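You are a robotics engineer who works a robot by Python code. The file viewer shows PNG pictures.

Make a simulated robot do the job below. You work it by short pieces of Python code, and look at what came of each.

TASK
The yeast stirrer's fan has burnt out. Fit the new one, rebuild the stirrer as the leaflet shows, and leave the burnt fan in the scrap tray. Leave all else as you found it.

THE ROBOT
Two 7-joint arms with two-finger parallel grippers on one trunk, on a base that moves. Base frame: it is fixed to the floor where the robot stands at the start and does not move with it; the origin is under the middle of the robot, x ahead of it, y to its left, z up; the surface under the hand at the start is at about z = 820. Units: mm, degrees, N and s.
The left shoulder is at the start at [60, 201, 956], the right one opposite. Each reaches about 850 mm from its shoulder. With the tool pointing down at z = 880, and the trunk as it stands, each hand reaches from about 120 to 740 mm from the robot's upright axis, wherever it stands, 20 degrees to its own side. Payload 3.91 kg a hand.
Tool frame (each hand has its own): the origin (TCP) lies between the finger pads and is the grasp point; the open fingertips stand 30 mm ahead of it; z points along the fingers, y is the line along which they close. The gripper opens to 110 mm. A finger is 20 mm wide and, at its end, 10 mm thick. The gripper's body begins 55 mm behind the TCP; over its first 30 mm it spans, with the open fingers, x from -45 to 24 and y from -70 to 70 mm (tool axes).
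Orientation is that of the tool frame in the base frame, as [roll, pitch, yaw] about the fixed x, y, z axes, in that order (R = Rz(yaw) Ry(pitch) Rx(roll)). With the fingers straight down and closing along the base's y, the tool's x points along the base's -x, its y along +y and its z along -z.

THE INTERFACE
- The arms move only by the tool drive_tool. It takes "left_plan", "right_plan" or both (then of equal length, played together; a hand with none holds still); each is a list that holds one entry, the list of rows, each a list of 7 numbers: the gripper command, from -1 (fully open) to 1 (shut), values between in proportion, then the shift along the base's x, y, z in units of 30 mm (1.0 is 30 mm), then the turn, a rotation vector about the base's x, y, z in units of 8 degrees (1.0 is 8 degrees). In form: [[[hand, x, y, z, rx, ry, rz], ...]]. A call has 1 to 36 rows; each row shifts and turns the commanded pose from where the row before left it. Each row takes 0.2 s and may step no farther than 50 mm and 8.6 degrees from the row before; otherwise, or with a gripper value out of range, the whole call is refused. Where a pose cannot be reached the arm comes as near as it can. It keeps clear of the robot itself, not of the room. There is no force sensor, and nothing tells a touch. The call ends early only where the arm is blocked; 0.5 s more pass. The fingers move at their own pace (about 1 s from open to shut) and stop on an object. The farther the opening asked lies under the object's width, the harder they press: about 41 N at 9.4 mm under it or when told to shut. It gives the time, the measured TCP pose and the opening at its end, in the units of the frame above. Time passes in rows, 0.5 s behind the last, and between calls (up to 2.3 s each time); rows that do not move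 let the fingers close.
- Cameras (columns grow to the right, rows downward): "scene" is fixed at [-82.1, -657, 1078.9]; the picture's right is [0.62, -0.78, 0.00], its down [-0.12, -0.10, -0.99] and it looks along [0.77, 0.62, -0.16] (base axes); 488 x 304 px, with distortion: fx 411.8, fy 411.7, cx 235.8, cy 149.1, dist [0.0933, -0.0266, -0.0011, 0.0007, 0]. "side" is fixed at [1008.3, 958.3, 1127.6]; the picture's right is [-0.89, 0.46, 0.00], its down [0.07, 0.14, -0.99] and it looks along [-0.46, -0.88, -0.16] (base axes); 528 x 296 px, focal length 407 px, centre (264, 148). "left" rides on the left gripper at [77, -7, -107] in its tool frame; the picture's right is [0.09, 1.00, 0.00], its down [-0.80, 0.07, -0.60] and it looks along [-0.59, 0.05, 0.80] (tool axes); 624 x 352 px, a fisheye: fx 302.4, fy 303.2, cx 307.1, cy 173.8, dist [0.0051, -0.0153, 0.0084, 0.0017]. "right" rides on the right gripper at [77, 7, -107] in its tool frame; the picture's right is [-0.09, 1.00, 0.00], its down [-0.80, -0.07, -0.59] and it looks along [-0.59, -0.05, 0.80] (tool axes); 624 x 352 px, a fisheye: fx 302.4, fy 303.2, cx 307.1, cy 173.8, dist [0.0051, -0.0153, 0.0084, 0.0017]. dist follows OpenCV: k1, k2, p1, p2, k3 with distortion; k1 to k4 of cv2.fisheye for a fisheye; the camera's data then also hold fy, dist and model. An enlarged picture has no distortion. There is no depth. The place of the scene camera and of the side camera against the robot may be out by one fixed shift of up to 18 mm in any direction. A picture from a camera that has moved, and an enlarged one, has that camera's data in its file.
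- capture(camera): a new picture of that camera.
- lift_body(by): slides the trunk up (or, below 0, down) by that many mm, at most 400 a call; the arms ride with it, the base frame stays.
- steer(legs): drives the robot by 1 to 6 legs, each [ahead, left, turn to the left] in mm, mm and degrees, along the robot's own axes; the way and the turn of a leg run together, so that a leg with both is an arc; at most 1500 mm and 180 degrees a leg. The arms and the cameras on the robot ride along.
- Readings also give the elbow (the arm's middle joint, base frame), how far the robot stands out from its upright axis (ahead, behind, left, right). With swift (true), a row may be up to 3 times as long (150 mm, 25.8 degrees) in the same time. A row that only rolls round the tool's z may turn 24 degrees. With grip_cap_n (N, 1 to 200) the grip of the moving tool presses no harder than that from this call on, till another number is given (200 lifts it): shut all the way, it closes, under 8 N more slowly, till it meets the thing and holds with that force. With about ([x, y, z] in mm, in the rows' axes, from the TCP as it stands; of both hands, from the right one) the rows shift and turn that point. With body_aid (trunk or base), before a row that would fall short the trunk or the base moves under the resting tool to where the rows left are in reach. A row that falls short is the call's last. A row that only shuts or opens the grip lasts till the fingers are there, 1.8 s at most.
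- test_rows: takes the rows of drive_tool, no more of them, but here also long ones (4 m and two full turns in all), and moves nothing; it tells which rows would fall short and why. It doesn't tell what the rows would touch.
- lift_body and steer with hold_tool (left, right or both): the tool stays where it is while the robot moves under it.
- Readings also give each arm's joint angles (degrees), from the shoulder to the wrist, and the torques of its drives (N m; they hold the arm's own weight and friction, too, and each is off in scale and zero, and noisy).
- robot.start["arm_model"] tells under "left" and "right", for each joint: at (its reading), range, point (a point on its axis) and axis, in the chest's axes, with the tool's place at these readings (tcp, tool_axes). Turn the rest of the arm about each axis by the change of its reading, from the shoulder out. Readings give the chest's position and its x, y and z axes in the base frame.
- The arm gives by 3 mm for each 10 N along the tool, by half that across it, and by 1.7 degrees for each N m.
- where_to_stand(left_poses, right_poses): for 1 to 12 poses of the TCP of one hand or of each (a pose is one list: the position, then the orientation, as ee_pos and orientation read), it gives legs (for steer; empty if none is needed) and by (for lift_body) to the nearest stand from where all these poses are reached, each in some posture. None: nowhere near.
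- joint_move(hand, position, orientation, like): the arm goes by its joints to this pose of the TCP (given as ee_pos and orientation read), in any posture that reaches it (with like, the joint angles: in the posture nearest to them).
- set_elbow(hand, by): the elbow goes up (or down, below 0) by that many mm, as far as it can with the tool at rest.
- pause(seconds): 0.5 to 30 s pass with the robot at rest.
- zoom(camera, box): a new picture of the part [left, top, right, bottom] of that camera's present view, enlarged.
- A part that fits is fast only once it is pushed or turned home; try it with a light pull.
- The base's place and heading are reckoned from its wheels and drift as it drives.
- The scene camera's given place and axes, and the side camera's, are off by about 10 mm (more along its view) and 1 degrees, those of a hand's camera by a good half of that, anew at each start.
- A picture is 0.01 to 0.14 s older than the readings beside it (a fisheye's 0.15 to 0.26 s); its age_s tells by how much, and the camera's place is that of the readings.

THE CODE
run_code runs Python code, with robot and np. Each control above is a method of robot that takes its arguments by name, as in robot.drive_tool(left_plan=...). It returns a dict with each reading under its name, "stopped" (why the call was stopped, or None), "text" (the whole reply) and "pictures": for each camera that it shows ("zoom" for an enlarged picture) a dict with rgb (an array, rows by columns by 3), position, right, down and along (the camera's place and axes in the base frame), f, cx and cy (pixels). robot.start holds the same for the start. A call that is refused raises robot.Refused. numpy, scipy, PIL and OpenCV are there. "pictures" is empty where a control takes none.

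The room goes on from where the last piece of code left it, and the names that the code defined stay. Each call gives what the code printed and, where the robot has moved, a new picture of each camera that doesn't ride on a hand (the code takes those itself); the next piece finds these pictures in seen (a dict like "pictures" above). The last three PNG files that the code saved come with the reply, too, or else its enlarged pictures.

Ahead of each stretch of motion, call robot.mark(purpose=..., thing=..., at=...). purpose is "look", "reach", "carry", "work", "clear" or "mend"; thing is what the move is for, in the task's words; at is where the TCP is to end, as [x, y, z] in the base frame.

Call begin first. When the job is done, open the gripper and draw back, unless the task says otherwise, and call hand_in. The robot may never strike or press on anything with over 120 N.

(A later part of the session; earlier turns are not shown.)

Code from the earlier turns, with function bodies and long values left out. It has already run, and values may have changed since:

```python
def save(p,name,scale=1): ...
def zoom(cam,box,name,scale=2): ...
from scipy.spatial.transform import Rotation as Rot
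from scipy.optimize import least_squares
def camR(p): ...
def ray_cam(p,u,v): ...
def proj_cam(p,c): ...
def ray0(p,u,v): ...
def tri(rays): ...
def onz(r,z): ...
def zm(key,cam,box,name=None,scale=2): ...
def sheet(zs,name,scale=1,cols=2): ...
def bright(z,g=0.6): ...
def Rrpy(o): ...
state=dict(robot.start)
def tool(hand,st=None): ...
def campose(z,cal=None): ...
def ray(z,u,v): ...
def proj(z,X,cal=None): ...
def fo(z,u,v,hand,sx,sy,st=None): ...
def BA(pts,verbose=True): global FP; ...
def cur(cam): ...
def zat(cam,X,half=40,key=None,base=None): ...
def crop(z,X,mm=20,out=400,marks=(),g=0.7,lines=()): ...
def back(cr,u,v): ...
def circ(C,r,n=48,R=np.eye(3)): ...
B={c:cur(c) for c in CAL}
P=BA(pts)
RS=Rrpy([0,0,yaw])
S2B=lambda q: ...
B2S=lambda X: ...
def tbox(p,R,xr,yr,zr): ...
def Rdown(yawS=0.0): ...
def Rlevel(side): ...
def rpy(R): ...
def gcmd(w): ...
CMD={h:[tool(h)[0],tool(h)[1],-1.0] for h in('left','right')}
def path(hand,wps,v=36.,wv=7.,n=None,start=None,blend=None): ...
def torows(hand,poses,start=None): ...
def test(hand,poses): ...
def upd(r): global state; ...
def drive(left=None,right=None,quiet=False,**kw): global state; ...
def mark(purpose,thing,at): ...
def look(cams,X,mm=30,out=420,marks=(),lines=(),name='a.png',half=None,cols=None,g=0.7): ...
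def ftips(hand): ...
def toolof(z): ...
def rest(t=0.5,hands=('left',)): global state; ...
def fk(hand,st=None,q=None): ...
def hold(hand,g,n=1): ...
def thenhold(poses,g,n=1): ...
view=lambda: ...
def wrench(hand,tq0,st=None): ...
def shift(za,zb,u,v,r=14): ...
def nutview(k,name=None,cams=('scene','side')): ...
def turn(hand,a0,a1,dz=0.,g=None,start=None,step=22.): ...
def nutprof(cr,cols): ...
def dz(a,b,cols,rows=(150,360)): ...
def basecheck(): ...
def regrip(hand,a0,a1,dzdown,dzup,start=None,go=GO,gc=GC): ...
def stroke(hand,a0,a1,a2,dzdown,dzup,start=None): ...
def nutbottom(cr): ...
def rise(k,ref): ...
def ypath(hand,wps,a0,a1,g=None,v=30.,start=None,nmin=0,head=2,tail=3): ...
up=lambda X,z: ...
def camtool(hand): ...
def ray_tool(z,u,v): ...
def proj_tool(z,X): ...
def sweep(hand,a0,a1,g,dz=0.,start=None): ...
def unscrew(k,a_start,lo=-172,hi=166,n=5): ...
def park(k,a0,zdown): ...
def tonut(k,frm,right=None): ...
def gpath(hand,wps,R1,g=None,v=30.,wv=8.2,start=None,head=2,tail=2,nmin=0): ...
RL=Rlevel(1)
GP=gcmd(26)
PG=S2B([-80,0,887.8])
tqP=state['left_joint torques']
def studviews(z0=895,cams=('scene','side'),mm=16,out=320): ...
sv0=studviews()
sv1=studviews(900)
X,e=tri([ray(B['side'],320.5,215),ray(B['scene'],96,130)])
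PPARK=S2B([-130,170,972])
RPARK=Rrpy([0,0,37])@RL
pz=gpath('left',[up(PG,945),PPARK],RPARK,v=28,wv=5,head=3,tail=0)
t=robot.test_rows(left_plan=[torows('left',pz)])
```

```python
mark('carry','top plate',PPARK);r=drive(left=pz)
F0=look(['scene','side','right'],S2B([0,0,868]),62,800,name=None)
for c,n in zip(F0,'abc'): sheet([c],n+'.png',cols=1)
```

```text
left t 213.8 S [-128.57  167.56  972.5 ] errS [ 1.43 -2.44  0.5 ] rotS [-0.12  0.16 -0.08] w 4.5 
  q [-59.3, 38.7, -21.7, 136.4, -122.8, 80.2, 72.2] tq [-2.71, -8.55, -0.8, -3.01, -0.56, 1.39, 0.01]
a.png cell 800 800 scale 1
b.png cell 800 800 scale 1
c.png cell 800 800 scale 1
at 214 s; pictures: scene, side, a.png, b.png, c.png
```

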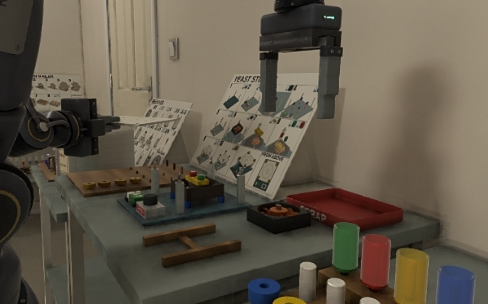

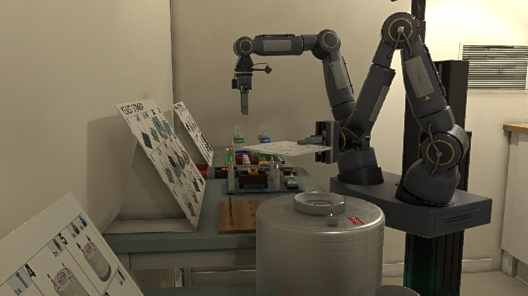

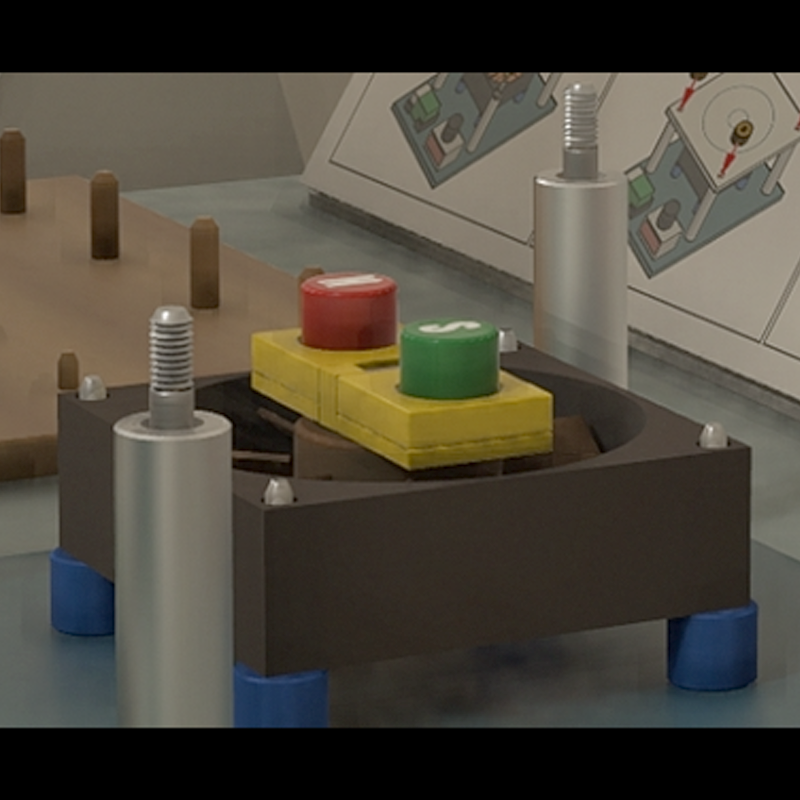

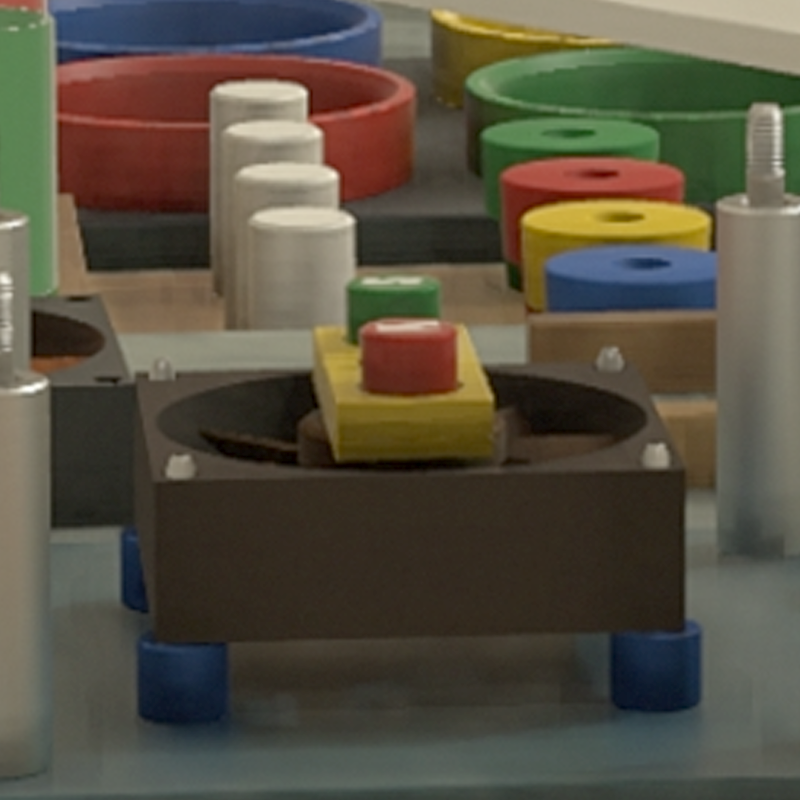

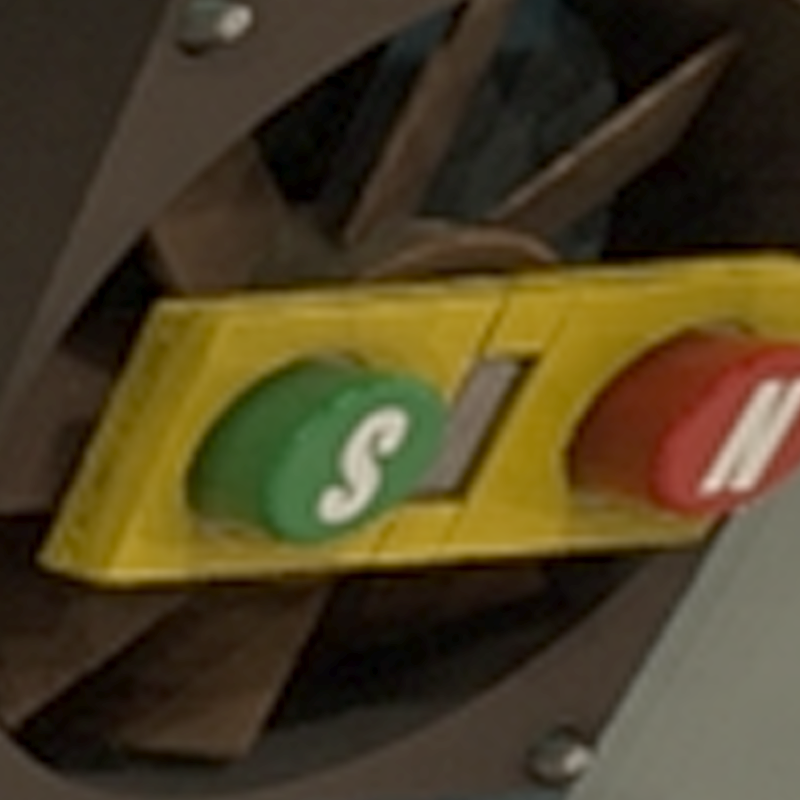

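```python
a,b=F0[0],F0[1]
feat={'pinFR':((279,480),(610,349)),'pinBR':((713,425),(163,359)),'pinFL':((92,377),(657,444)),'pinBL':((505,330),(181,456)),
'red':((349,282),(409,327)),'green':((449,329),(393,283)),
'hFR':((408,413),(459,325)),'hBR':((553,393),(314,328)),'hFL':((251,334),(494,399)),
'fanFR':((265,510),(635,362)),'fanBR':((751,447),(136,374)),'fanFL':((58,393),(683,468)),'studFR':((171,308),(764,104))}
Q={}
for k,(u,v) in feat.items():
    X,e=tri([ray(*back(a,*u)),ray(*back(b,*v))]);Q[k]=X;print(k,B2S(X),e)
def onplaneS(r,ax,val):
    o,d=r;o=B2S(o);d=d@RS;return o+d*(val-o[ax])/d[ax]
print('holder bottom',onplaneS(ray(*back(a,408,469)),1,B2S(Q['hFR'])[1]),'fan bottom',onplaneS(ray(*back(a,267,675)),1,B2S(Q['fanFR'])[1]))
```

```text
pinFR [-35.99 -35.82 868.05] [0.02, 0.02]
pinBR [ 35.32 -35.82 867.93] [0.07, 0.07]
pinFL [-36.32  35.52 867.95] [0.07, 0.07]
pinBL [ 35.36  35.71 867.76] [0.12, 0.12]
red [ -0.28  17.98 883.05] [0.06, 0.06]
green [ -0.2  -17.88 882.94] [0.01, 0.01]
hFR [-11.55 -28.16 873.75] [0.33, 0.33]
hBR [ 11.76 -28.69 873.95] [0.15, 0.15]
hFL [-12.38  28.44 873.82] [0.05, 0.05]
fanFR [-40.28 -40.2  865.05] [0.19, 0.19]
fanBR [ 39.58 -39.91 864.84] [0.19, 0.19]
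fanFL [-40.04  39.89 864.99] [0.19, 0.19]
studFR [-64.02 -63.92 902.34] [0.15, 0.15]
holder bottom [-11.85 -28.16 865.02] fan bottom [-39.97 -40.2  840.52]
at 214 s; pictures: none, as the robot has not moved
```

```python
CMD['right'][0]=CMD['right'][0]+np.array([-0.5,-0.3,1.5])@RS.T
HC=S2B([-0.25,0,0]);GH=gcmd(42)
mark('reach','magnet holder',up(HC,896))
pz=ypath('right',[up(S2B([0,-40,0]),985),up(HC,955),up(HC,915)],0,90,g=GH,head=0,tail=3)
t=robot.test_rows(right_plan=[torows('right',pz)]);print(t['text'],len(pz))
if 'every row' in t['text']:
    r=drive(right=pz)
    H1=look(['scene','side','right'],up(HC,878),45,640,marks=[ftips('right')],name='a.png',cols=2)
```

```text
every row is in reach 18
right t 218.4 S [ -1.19   0.33 915.3 ] errS [-0.94  0.33  0.3 ] rotS [ 0.    0.2  -0.08] w 42.1 
  q [-14.6, 34.7, 5.7, 85.3, -23.7, 69.0, -38.5] tq [-5.74, -11.83, 2.59, -8.21, 0.06, 0.1, -0.06]
a.png cell 640 640 scale 1
at 218 s; pictures: scene, side, a.png
```

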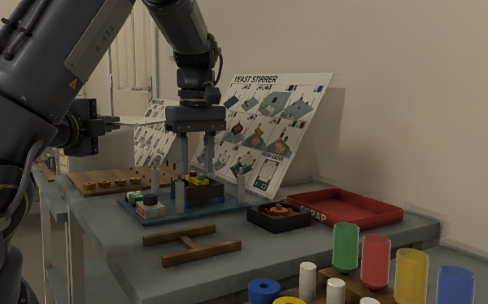

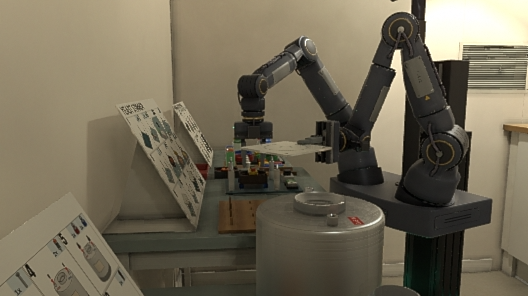

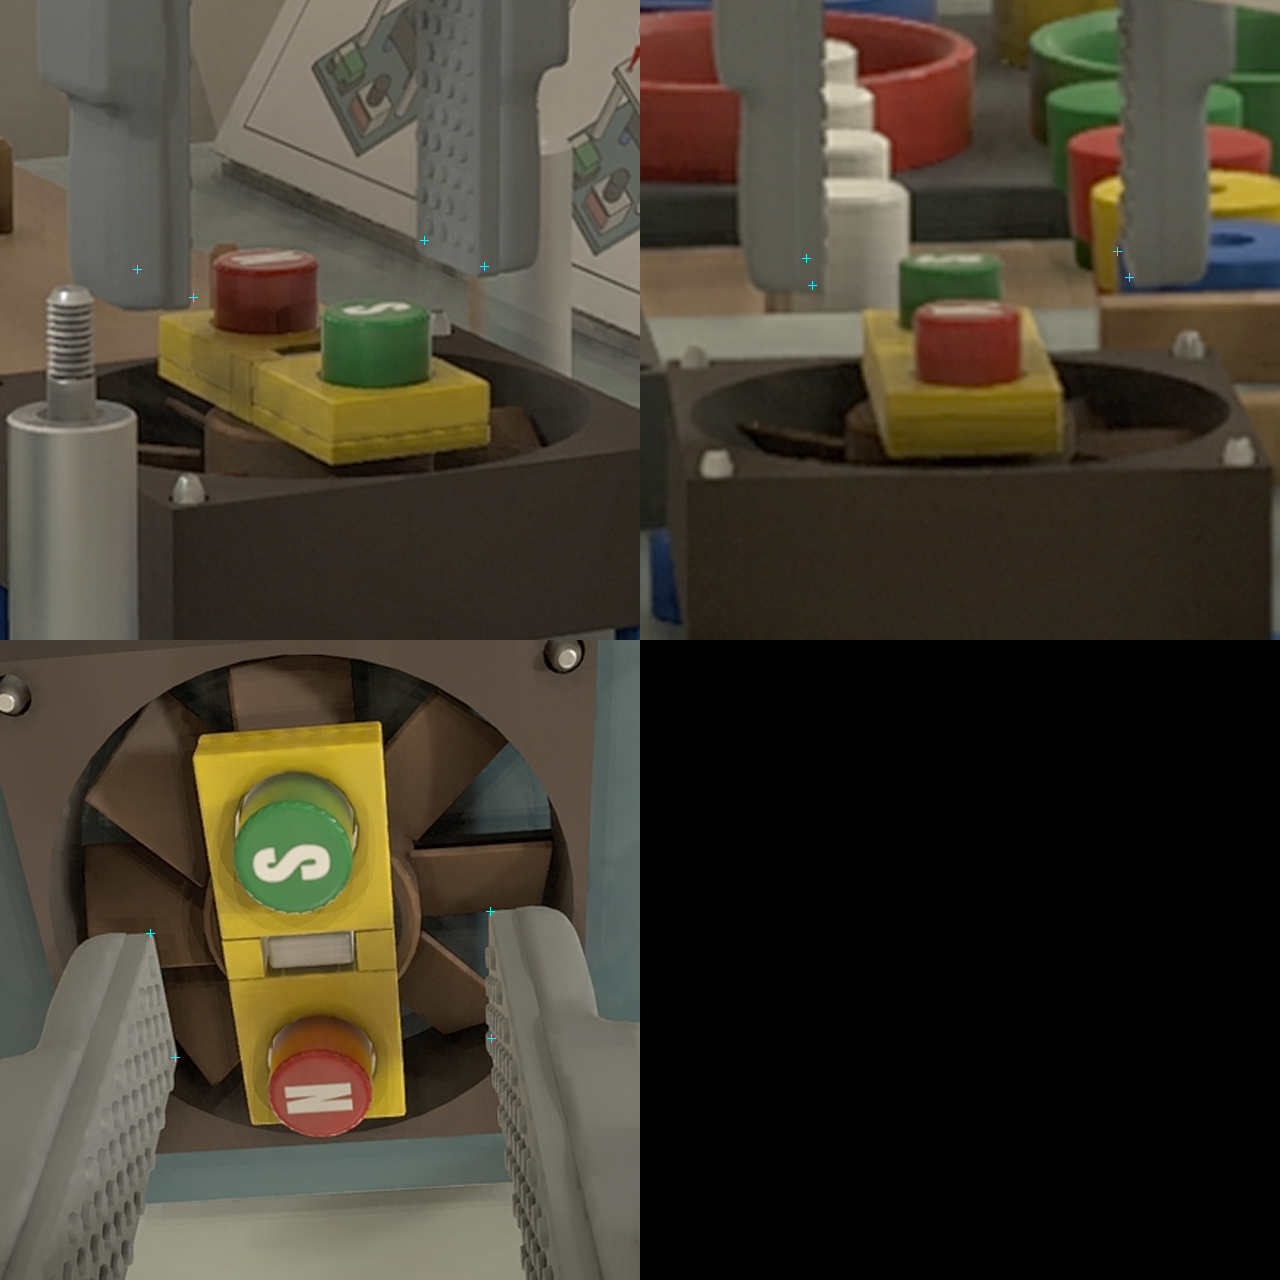

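```python
def solve_tool(hand,obs,p0=None,R0=None,sig=(3,0.25)):
    p0=CMD[hand][0] if p0 is None else p0;R0=tool(hand)[1] if R0 is None else R0
    def f(x):
        p=p0+x[:3];R=Rot.from_rotvec(np.radians(x[3:])).as_matrix()@R0;r=[]
        for (z,u,v),X in obs:
            Y=R.T@(X-p);t,M=camtool(hand);r+=list((proj_tool(z,Y)[0]-[u,v])*np.linalg.norm(Y-t)/z['f']/0.25)
        return np.r_[r,x[:3]/sig[0],x[3:]/sig[1]]
    s=least_squares(f,np.zeros(6));x=s.x
    print('tool vs CMD (S)',(p0+x[:3]-CMD[hand][0])@RS,'rot vs reading',x[3:]@RS,'res mm',np.round(s.fun[:-6]*0.25,2))
    return p0+x[:3],Rot.from_rotvec(np.radians(x[3:])).as_matrix()@R0
PIN={k:S2B([-0.4+sx*35.75,-0.1+sy*35.75,867.95]) for k,sx,sy in[('FR',-1,-1),('BR',1,-1),('FL',-1,1),('BL',1,1)]}
H2=look(['right'],up(HC,868),62,1200,marks=[np.array(list(PIN.values())),Q['red'],Q['green']],name='a.png',half=100)
```

```text
a.png cell 1200 1200 scale 1
at 218 s; pictures: a.png
```

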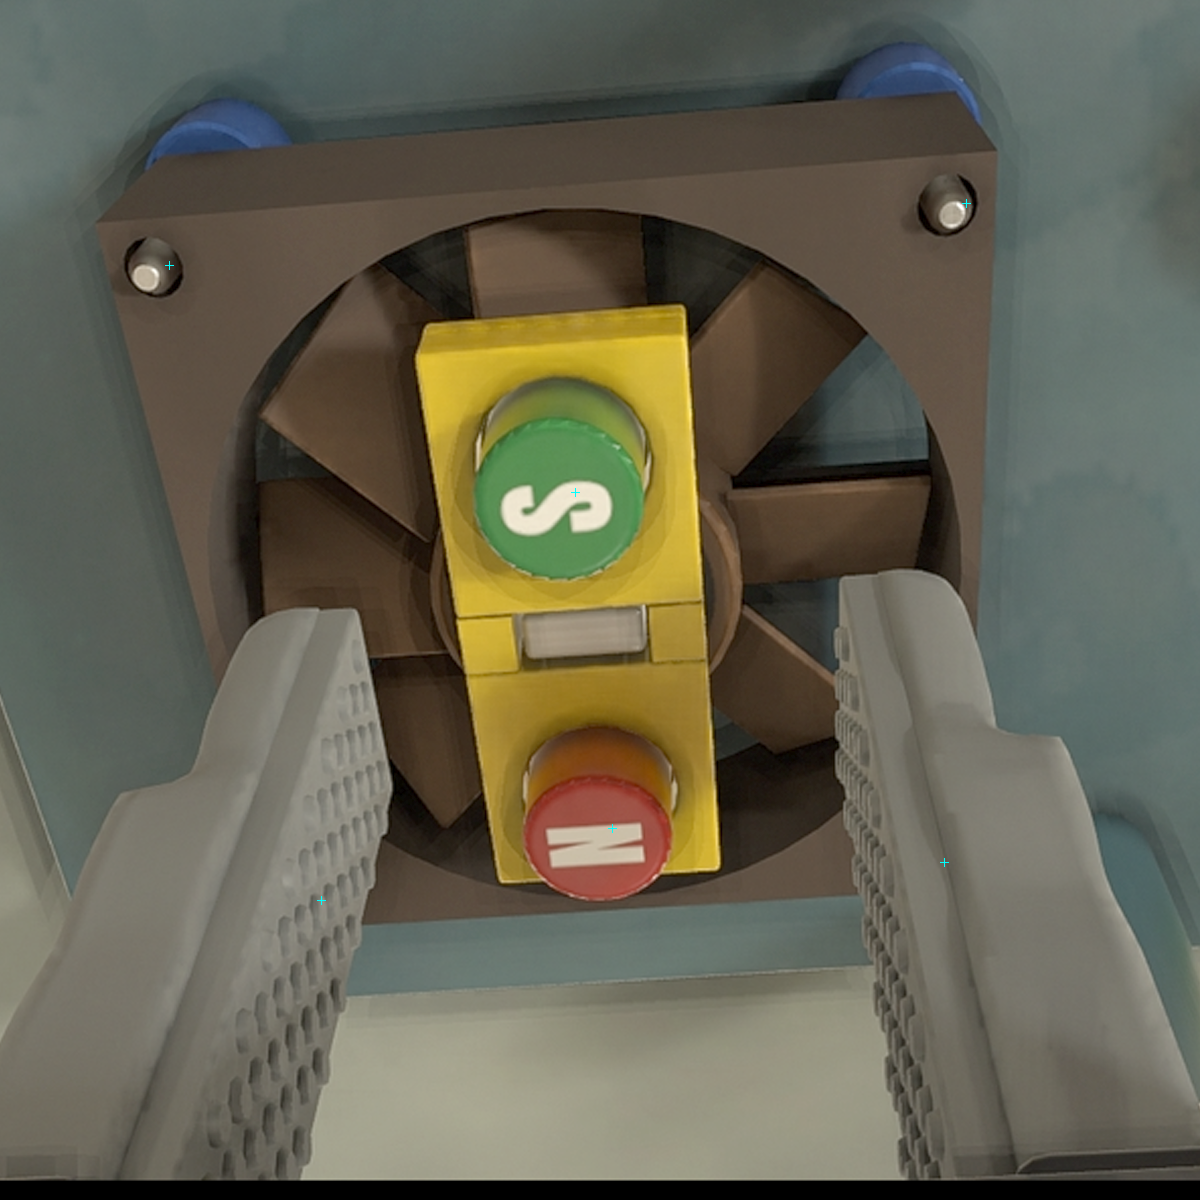

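```python
c=H2[0]
p,R=solve_tool('right',[(back(c,146,277),PIN['BR']),(back(c,953,214),PIN['FR']),(back(c,559,498),Q['green']),(back(c,598,837),Q['red'])])
print(B2S(p),np.degrees(Rot.from_matrix(R@Rdown(90).T).as_rotvec())@RS)
a,b=H1[0],H1[1]
# fingertip corners seen by the fixed cameras
for nm,u,v in[('front finger',(189,305),None),('back finger',(481,275),None)]: print(nm,onplaneS(ray(*back(a,*u)),1,-9.6))
for nm,u in[('back finger',(819-640,292)),('front finger',(1136-640,286))]: print(nm,onplaneS(ray(*back(b,*u)),1,9.6))
```

```text
tool vs CMD (S) [-2.47 -0.12 -0.53] rot vs reading [ 0.    0.08 -0.03] res mm [ 0.27 -0.27 -0.17 -0.26 -0.07  0.41 -0.02  0.15]
[ -2.72  -0.12 914.47] [ 0.    0.28 -0.11]
front finger [-24.3   -9.6  884.68]
back finger [ 20.03  -9.6  884.29]
back finger [ 20.     9.6  884.31]
front finger [-24.22   9.6  884.27]
at 218 s; pictures: none, as the robot has not moved
```

```python
CMD['right'][0]=CMD['right'][0]+np.array([-2.1,-0.1,-0.6])@RS.T
GHC=gcmd(10);HG=up(HC,896.5)
pz=path('right',[(up(HC,905),None,None),(HG,None,None)],v=8);pz=thenhold(pz,GH);pz=thenhold(pz,GHC)
r=drive(right=pz);tqH=state['right_joint torques']
H3=look(['scene','side','right'],up(HC,872),45,440,name=None);H3b=look(['right'],up(HC,872),40,900,name=None)
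mark('work','magnet holder',HG+[0,0,12])
r=drive(right=path('right',[(HG+[0,0,6],None,None)],n=3));print(wrench('right',tqH))
H4=look(['scene','side','right'],up(HC,872),45,440,name=None);sheet(H3+H4,'a.png',cols=3)
```

```text
right t 220.3 S [  1.19   0.84 897.9 ] errS [1.44 0.84 1.4 ] rotS [ 0.    0.3  -0.08] w 23.6 
  q [-13.9, 36.3, 5.3, 86.1, -24.2, 66.5, -38.5] tq [-5.87, -11.78, 2.58, -8.27, -0.02, -0.02, -0.01]
right t 221.3 S [  1.46   0.95 902.5 ] errS [1.71 0.95 0.  ] rotS [ 0.    0.3  -0.08] w 23.6 
  q [-14.1, 35.9, 5.5, 85.7, -24.0, 67.4, -38.5] tq [-6.45, -11.87, 2.7, -8.15, 0.03, 0.02, -0.04]
[-0.89  0.32  0.42 -0.07 -0.11  0.03]
a.png cell 440 440 scale 1
at 221 s; pictures: scene, side, a.png
```

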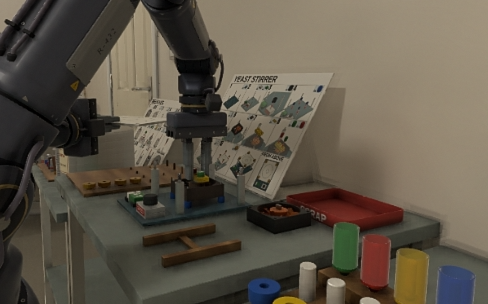

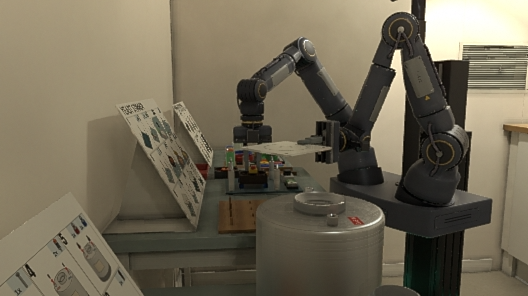

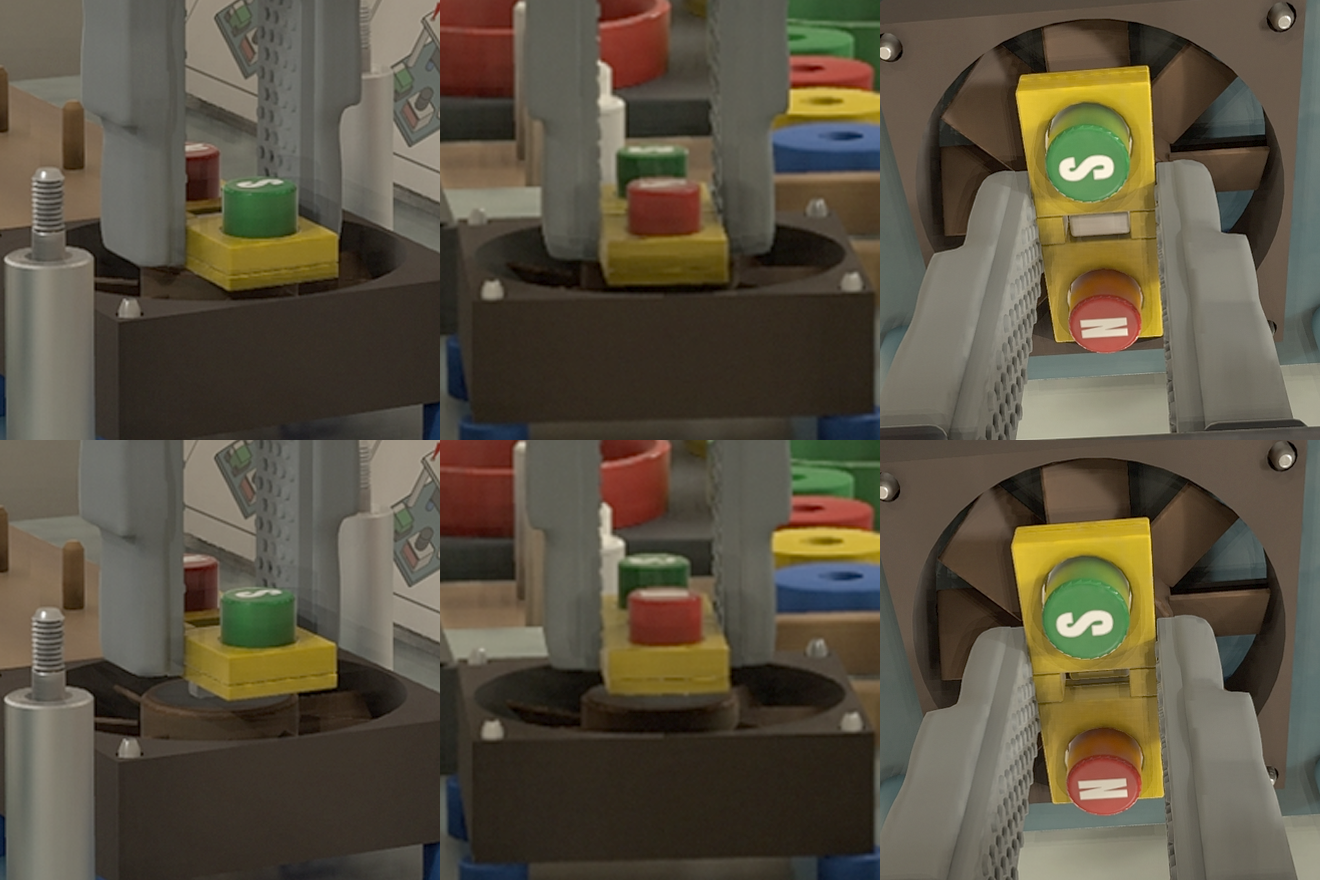

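```python
HOLD_UP=[CMD['right'][0].copy(),CMD['right'][1].copy()]
HS=S2B([-1,-150,850.5]);GH2=gcmd(35)
mark('carry','magnet holder',HS)
pz=ypath('right',[up(HC,922),up(HS,922),up(HS,854)],0,0,v=24)
r=drive(right=pz)
H5=look(['scene','right'],up(HS,828),45,500,marks=[up(HS,819.3),ftips('right')],name=None)
K0=look(['scene','side'],up(HC,868),25,500,marks=[up(HC,865),up(HC,873)],name=None)
sheet(H5+K0,'a.png',cols=2)
```

```text
right t 224.6 S [  -0.51 -149.57  853.5 ] errS [ 0.49  0.43 -0.5 ] rotS [ 0.    0.3  -0.08] w 23.3 
  q [1.7, 24.7, 0.8, 103.7, -25.4, 54.3, -53.8] tq [-5.11, -10.6, 2.47, -7.08, 0.02, 0.01, -0.05]
a.png cell 500 500 scale 1
at 225 s; pictures: scene, side, a.png
```

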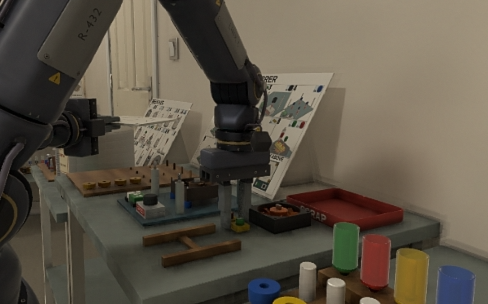

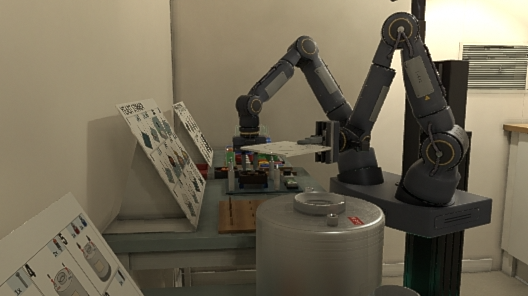

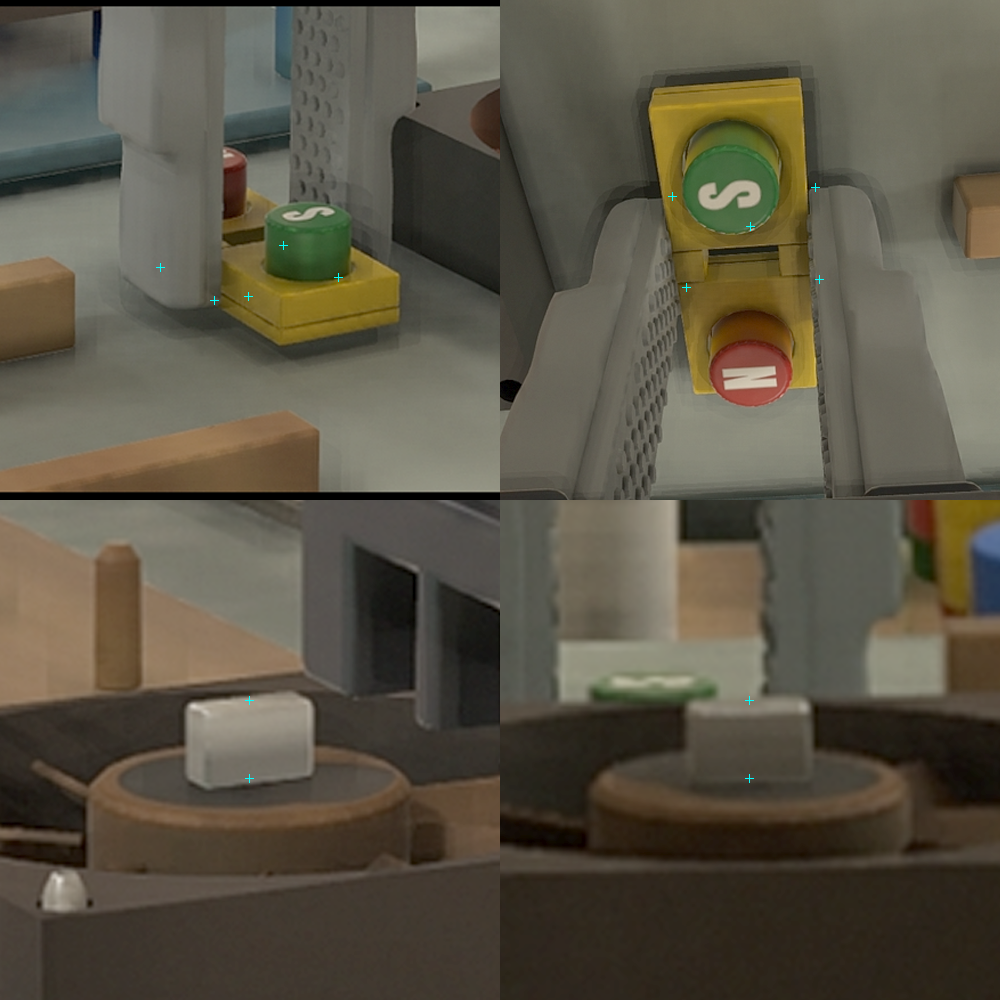

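```python
pz=path('right',[(HS,None,None)],n=2);pz=thenhold(pz,GHC);pz=thenhold(pz,GH2)
r=drive(right=pz)
H6=look(['scene','right'],up(HS,828),45,600,marks=[up(HS,819.3)],name=None);H6b=look(['right'],up(HS,826),40,900,name=None)
FC=S2B([-0.35,-0.1,877]);GF=gcmd(98);GFC=gcmd(66)
mark('reach','burnt fan',FC)
pz=ypath('right',[up(HS,925),up(FC,925),FC],0,0,v=26)
pz=[(p,R,GH2 if i<2 or B2S(p)[2]<880 and i<8 else GF) for i,(p,R,g) in enumerate(pz)]
print([(B2S(p).round(),round(g,2)) for p,R,g in pz])
r=drive(right=pz)
O1=look(['scene','side'],up(FC,860),62,600,marks=[ftips('right')],name=None)
sheet(H6+O1,'a.png',cols=2)
O2=look(['right'],up(FC,865),75,1200,marks=[np.array(list(PIN.values()))],name='b.png',half=125)
```

```text
right t 225.8 S [   2.48 -149.24  851.7 ] errS [3.48 0.76 1.2 ] rotS [ 0.    0.3  -0.08] w 35.7 
  q [1.7, 25.2, 0.8, 103.6, -25.4, 53.9, -53.7] tq [-4.9, -10.01, 1.99, -6.76, -0.02, 0.0, -0.05]
[(array([  -1., -150.,  856.]), 0.36), (array([  -1., -150.,  866.]), 0.36), (array([  -1., -150.,  881.]), -0.78), (array([  -1., -150.,  899.]), -0.78), (array([  -1., -146.,  920.]), -0.78), (array([  -1., -125.,  925.]), -0.78), (array([  -1., -101.,  925.]), -0.78), (array([ -1., -76., 925.]), -0.78), (array([ -1., -52., 925.]), -0.78), (array([ -0., -29., 925.]), -0.78), (array([ -0.,  -8., 923.]), -0.78), (array([ -0.,  -0., 908.]), -0.78), (array([ -0.,  -0., 893.]), -0.78), (array([ -0.,  -0., 882.]), -0.78), (array([ -0.,  -0., 877.]), -0.78)]
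right t 229.3 S [  1.86   1.32 876.7 ] errS [ 2.21  1.42 -0.3 ] rotS [0.1  0.4  0.02] w 97.9 
  q [-13.1, 37.9, 5.2, 87.4, -24.8, 63.5, -38.0] tq [-5.85, -11.58, 2.57, -8.12, 0.04, 0.08, -0.07]
a.png cell 600 600 scale 1
b.png cell 1200 1200 scale 1
at 229 s; pictures: scene, side, a.png, b.png
```

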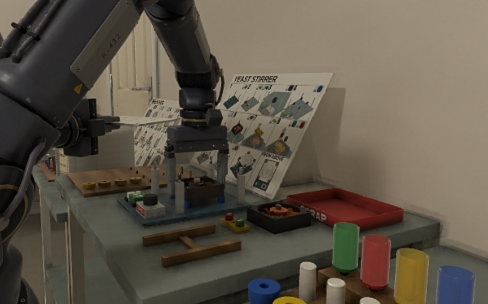

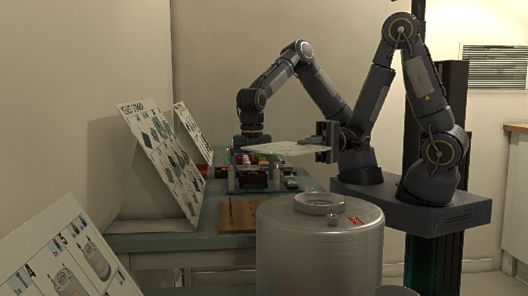

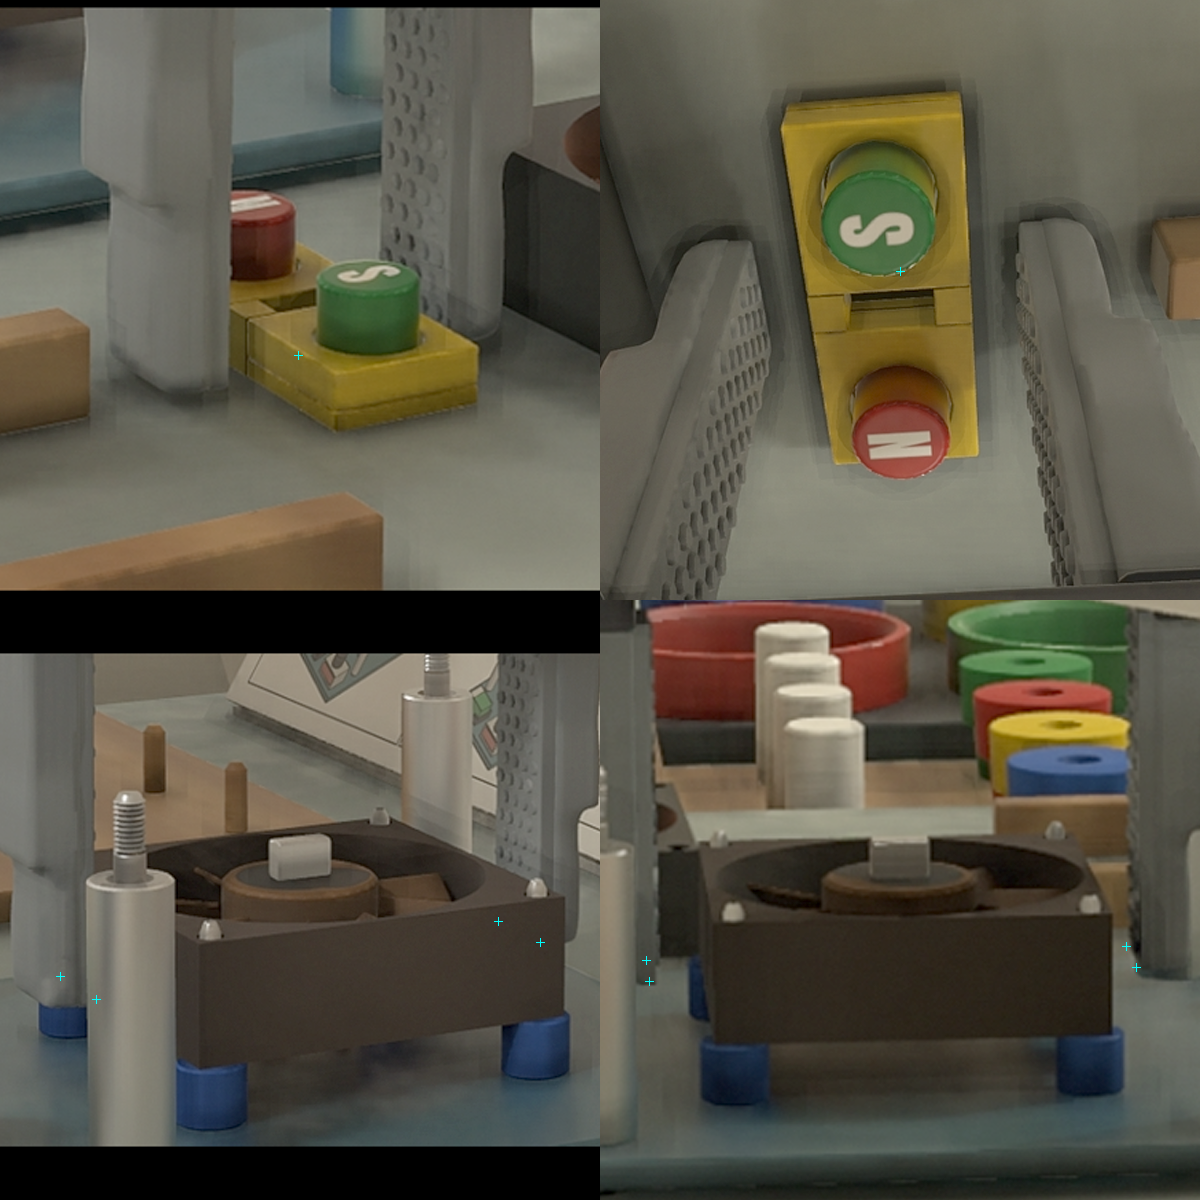

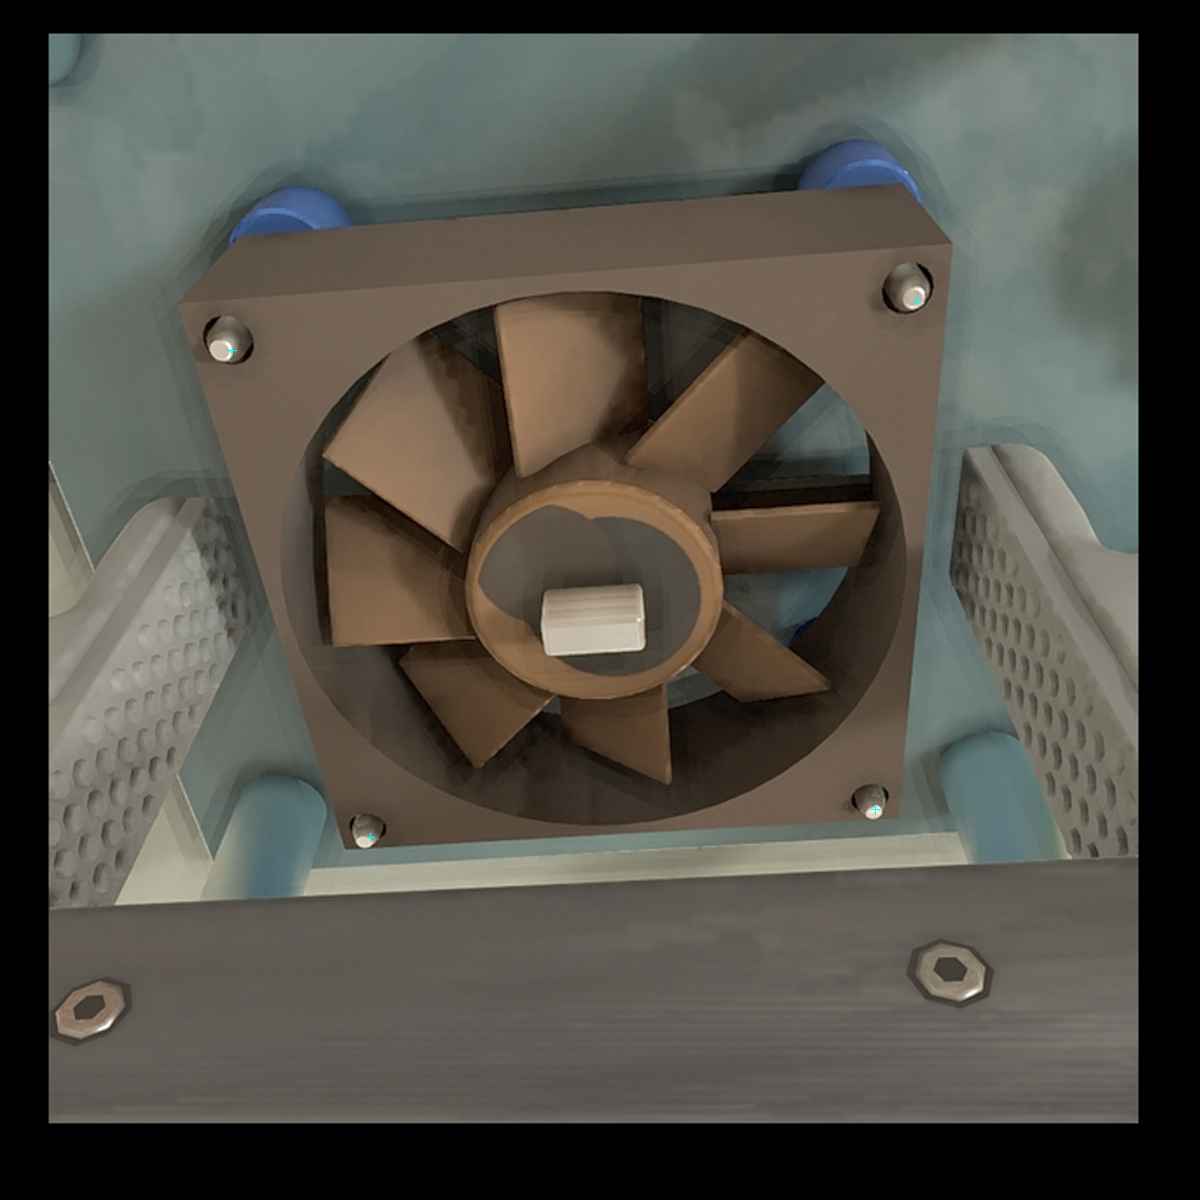

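```python
c=O2[0]
p,R=solve_tool('right',[(back(c,221,349),PIN['BR']),(back(c,913,297),PIN['FR']),(back(c,364,840),PIN['BL']),(back(c,874,811),PIN['FL'])])
print(B2S(p),np.degrees(Rot.from_matrix(R@Rdown(90).T).as_rotvec())@RS)
PIN_T={k:onz(ray_tool(*back(c,*uv)),p[2]-867.95) for k,uv in{'BR':(221,349),'FR':(913,297),'BL':(364,840),'FL':(874,811)}.items()};print(PIN_T)
def fanviews(z0,cams=('scene','side'),mm=14,out=300):
    cs=[]
    for cam in cams:
        for k in['FR','FL','BR','BL']:
            X=up(PIN[k],z0);z=zat(cam,X,40,base=B[cam]);cs.append(crop(z,X,mm,out,marks=[PIN[k]]))
    return cs
FV0=fanviews(865)
r=drive(right=hold('right',GFC));tqF=state['right_joint torques']
O3=look(['right'],up(FC,865),75,1200,name=None,half=125);FV1=fanviews(865)
mark('work','burnt fan',FC+[0,0,35])
r=drive(right=path('right',[(FC+[0,0,7],None,None)],n=3));print(wrench('right',tqF))
O4=look(['scene','side'],up(FC,855),62,600,name='a.png');sheet(FV0+FV1,'b.png',cols=4)
```

```text
tool vs CMD (S) [ 1.19  1.36 -0.4 ] rot vs reading [ 0.01 -0.01 -0.09] res mm [ 0.03 -0.01  0.05 -0.02  0.02  0.03 -0.1   0.02]
[  0.84   1.26 876.6 ] [ 0.11  0.39 -0.07]
{'BR': array([ 36.97, -34.76,   8.65]), 'FR': array([37.22, 36.8 ,  8.65]), 'BL': array([-34.54, -34.61,   8.65]), 'FL': array([-34.  ,  36.99,   8.65])}
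right t 230.2 S [  1.65   1.56 877.2 ] errS [2.   1.66 0.2 ] rotS [0.1  0.5  0.02] w 80.2 
  q [-13.0, 38.0, 5.3, 87.3, -24.7, 63.7, -38.1] tq [-5.58, -12.14, 2.09, -9.18, -0.31, -0.27, -0.02]
right t 231.1 S [  1.17   1.15 883.2 ] errS [ 1.52  1.25 -0.8 ] rotS [0.1  0.5  0.02] w 80.2 
  q [-13.2, 37.5, 5.4, 86.9, -24.5, 64.5, -38.3] tq [-5.92, -13.02, 2.5, -9.37, -0.42, -0.33, 0.05]
[-0.96 -0.24  1.58  0.01 -0.32 -0.05]
a.png cell 600 600 scale 1
b.png cell 300 300 scale 1
at 231 s; pictures: scene, side, a.png, b.png
```

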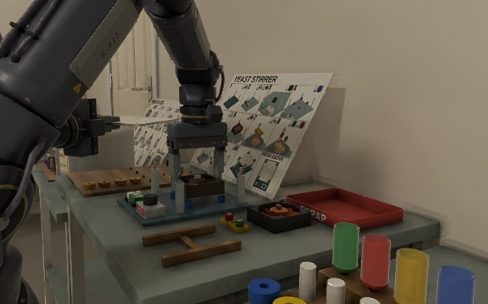

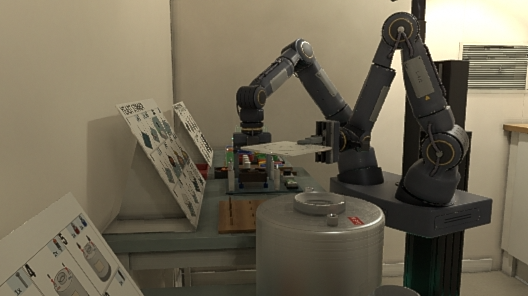

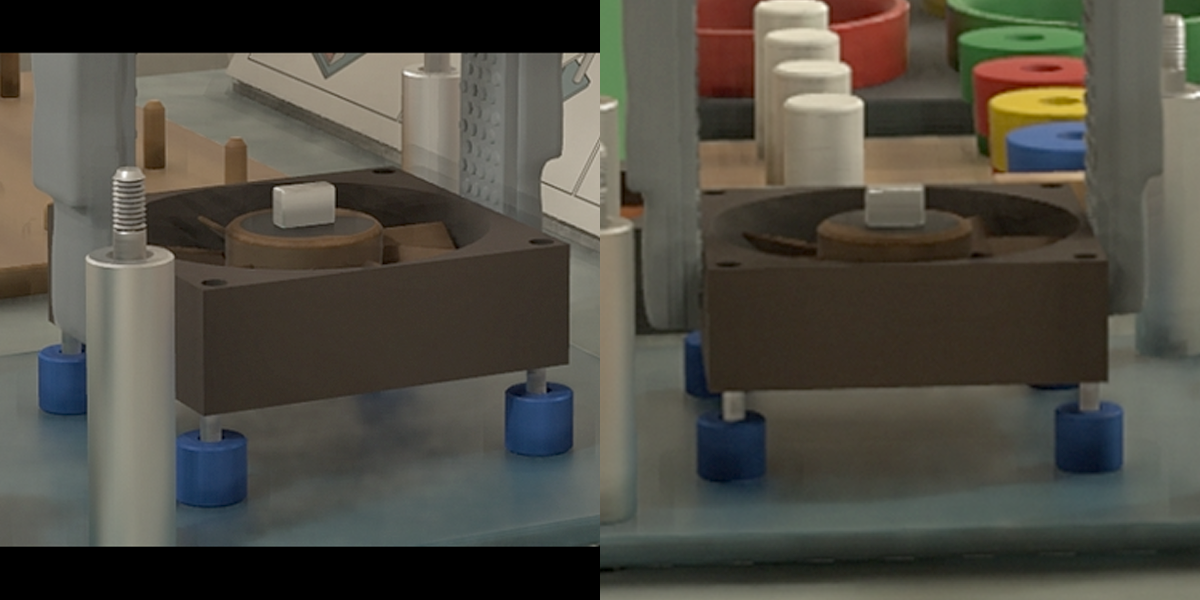

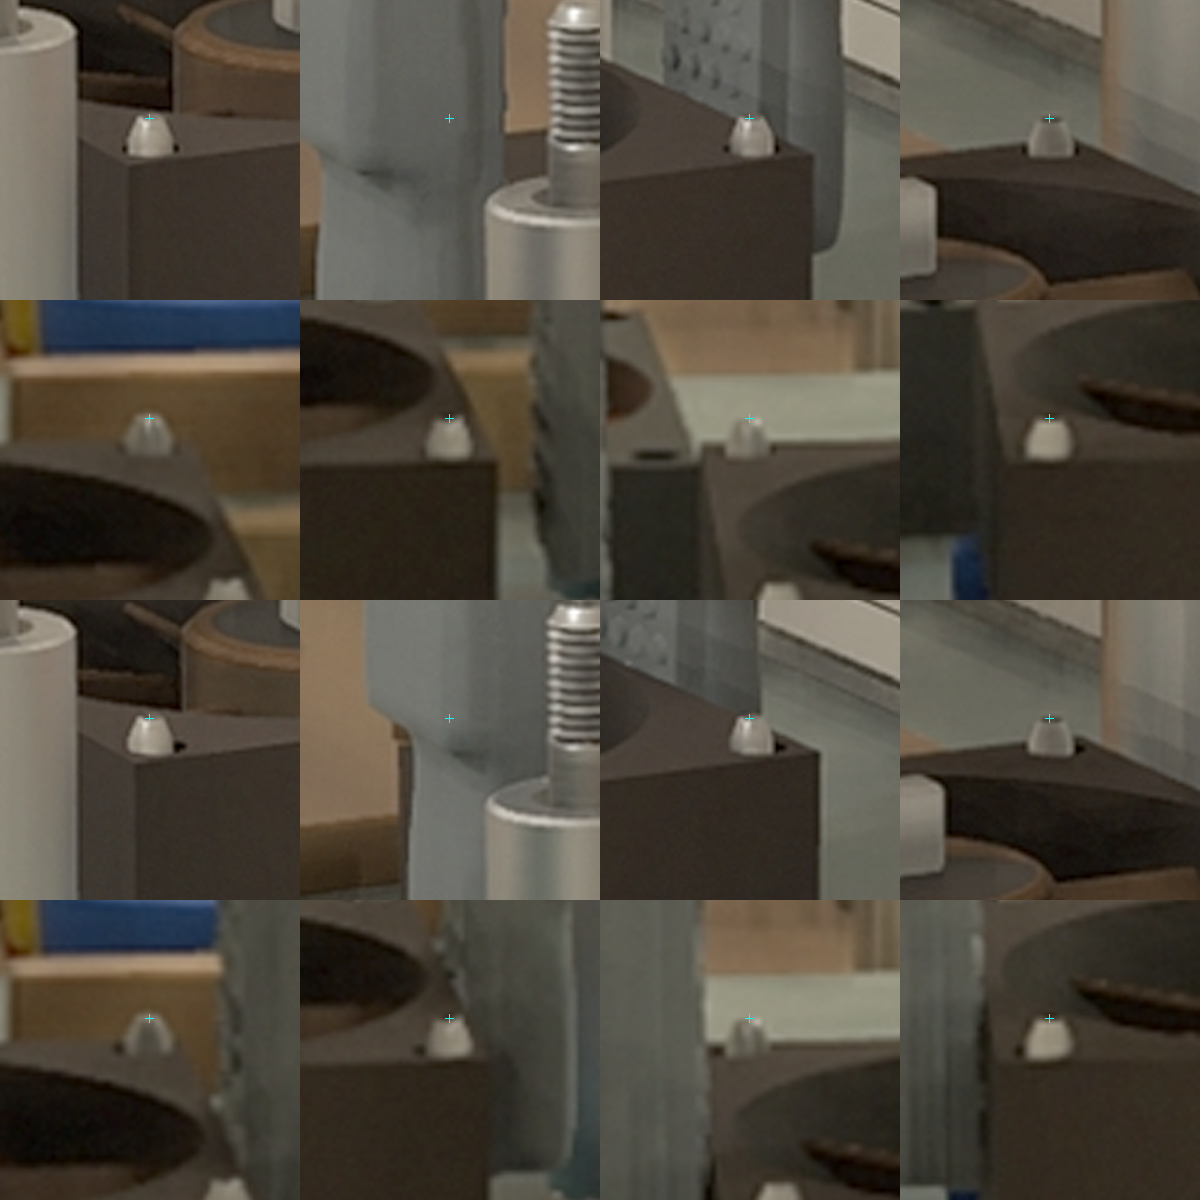

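```python
zt=zm('tray','scene',[275,170,445,265])
L=[S2B(np.array([[143,-106,844],[273,-106,844],[273,-273,844],[143,-273,844],[143,-106,844]])),S2B(np.array([[300,-100,819.3],[300,-305,819.3],[200,-305,819.3]])),S2B(np.array([[168,-150,822],[248,-150,822],[248,-230,822],[168,-230,822],[168,-150,822]]))]
sheet([crop(zt,S2B([208,-190,835]),150,1200,lines=L)],'a.png',cols=1)
```

```text
a.png cell 1200 1200 scale 1
at 231 s; pictures: a.png
```

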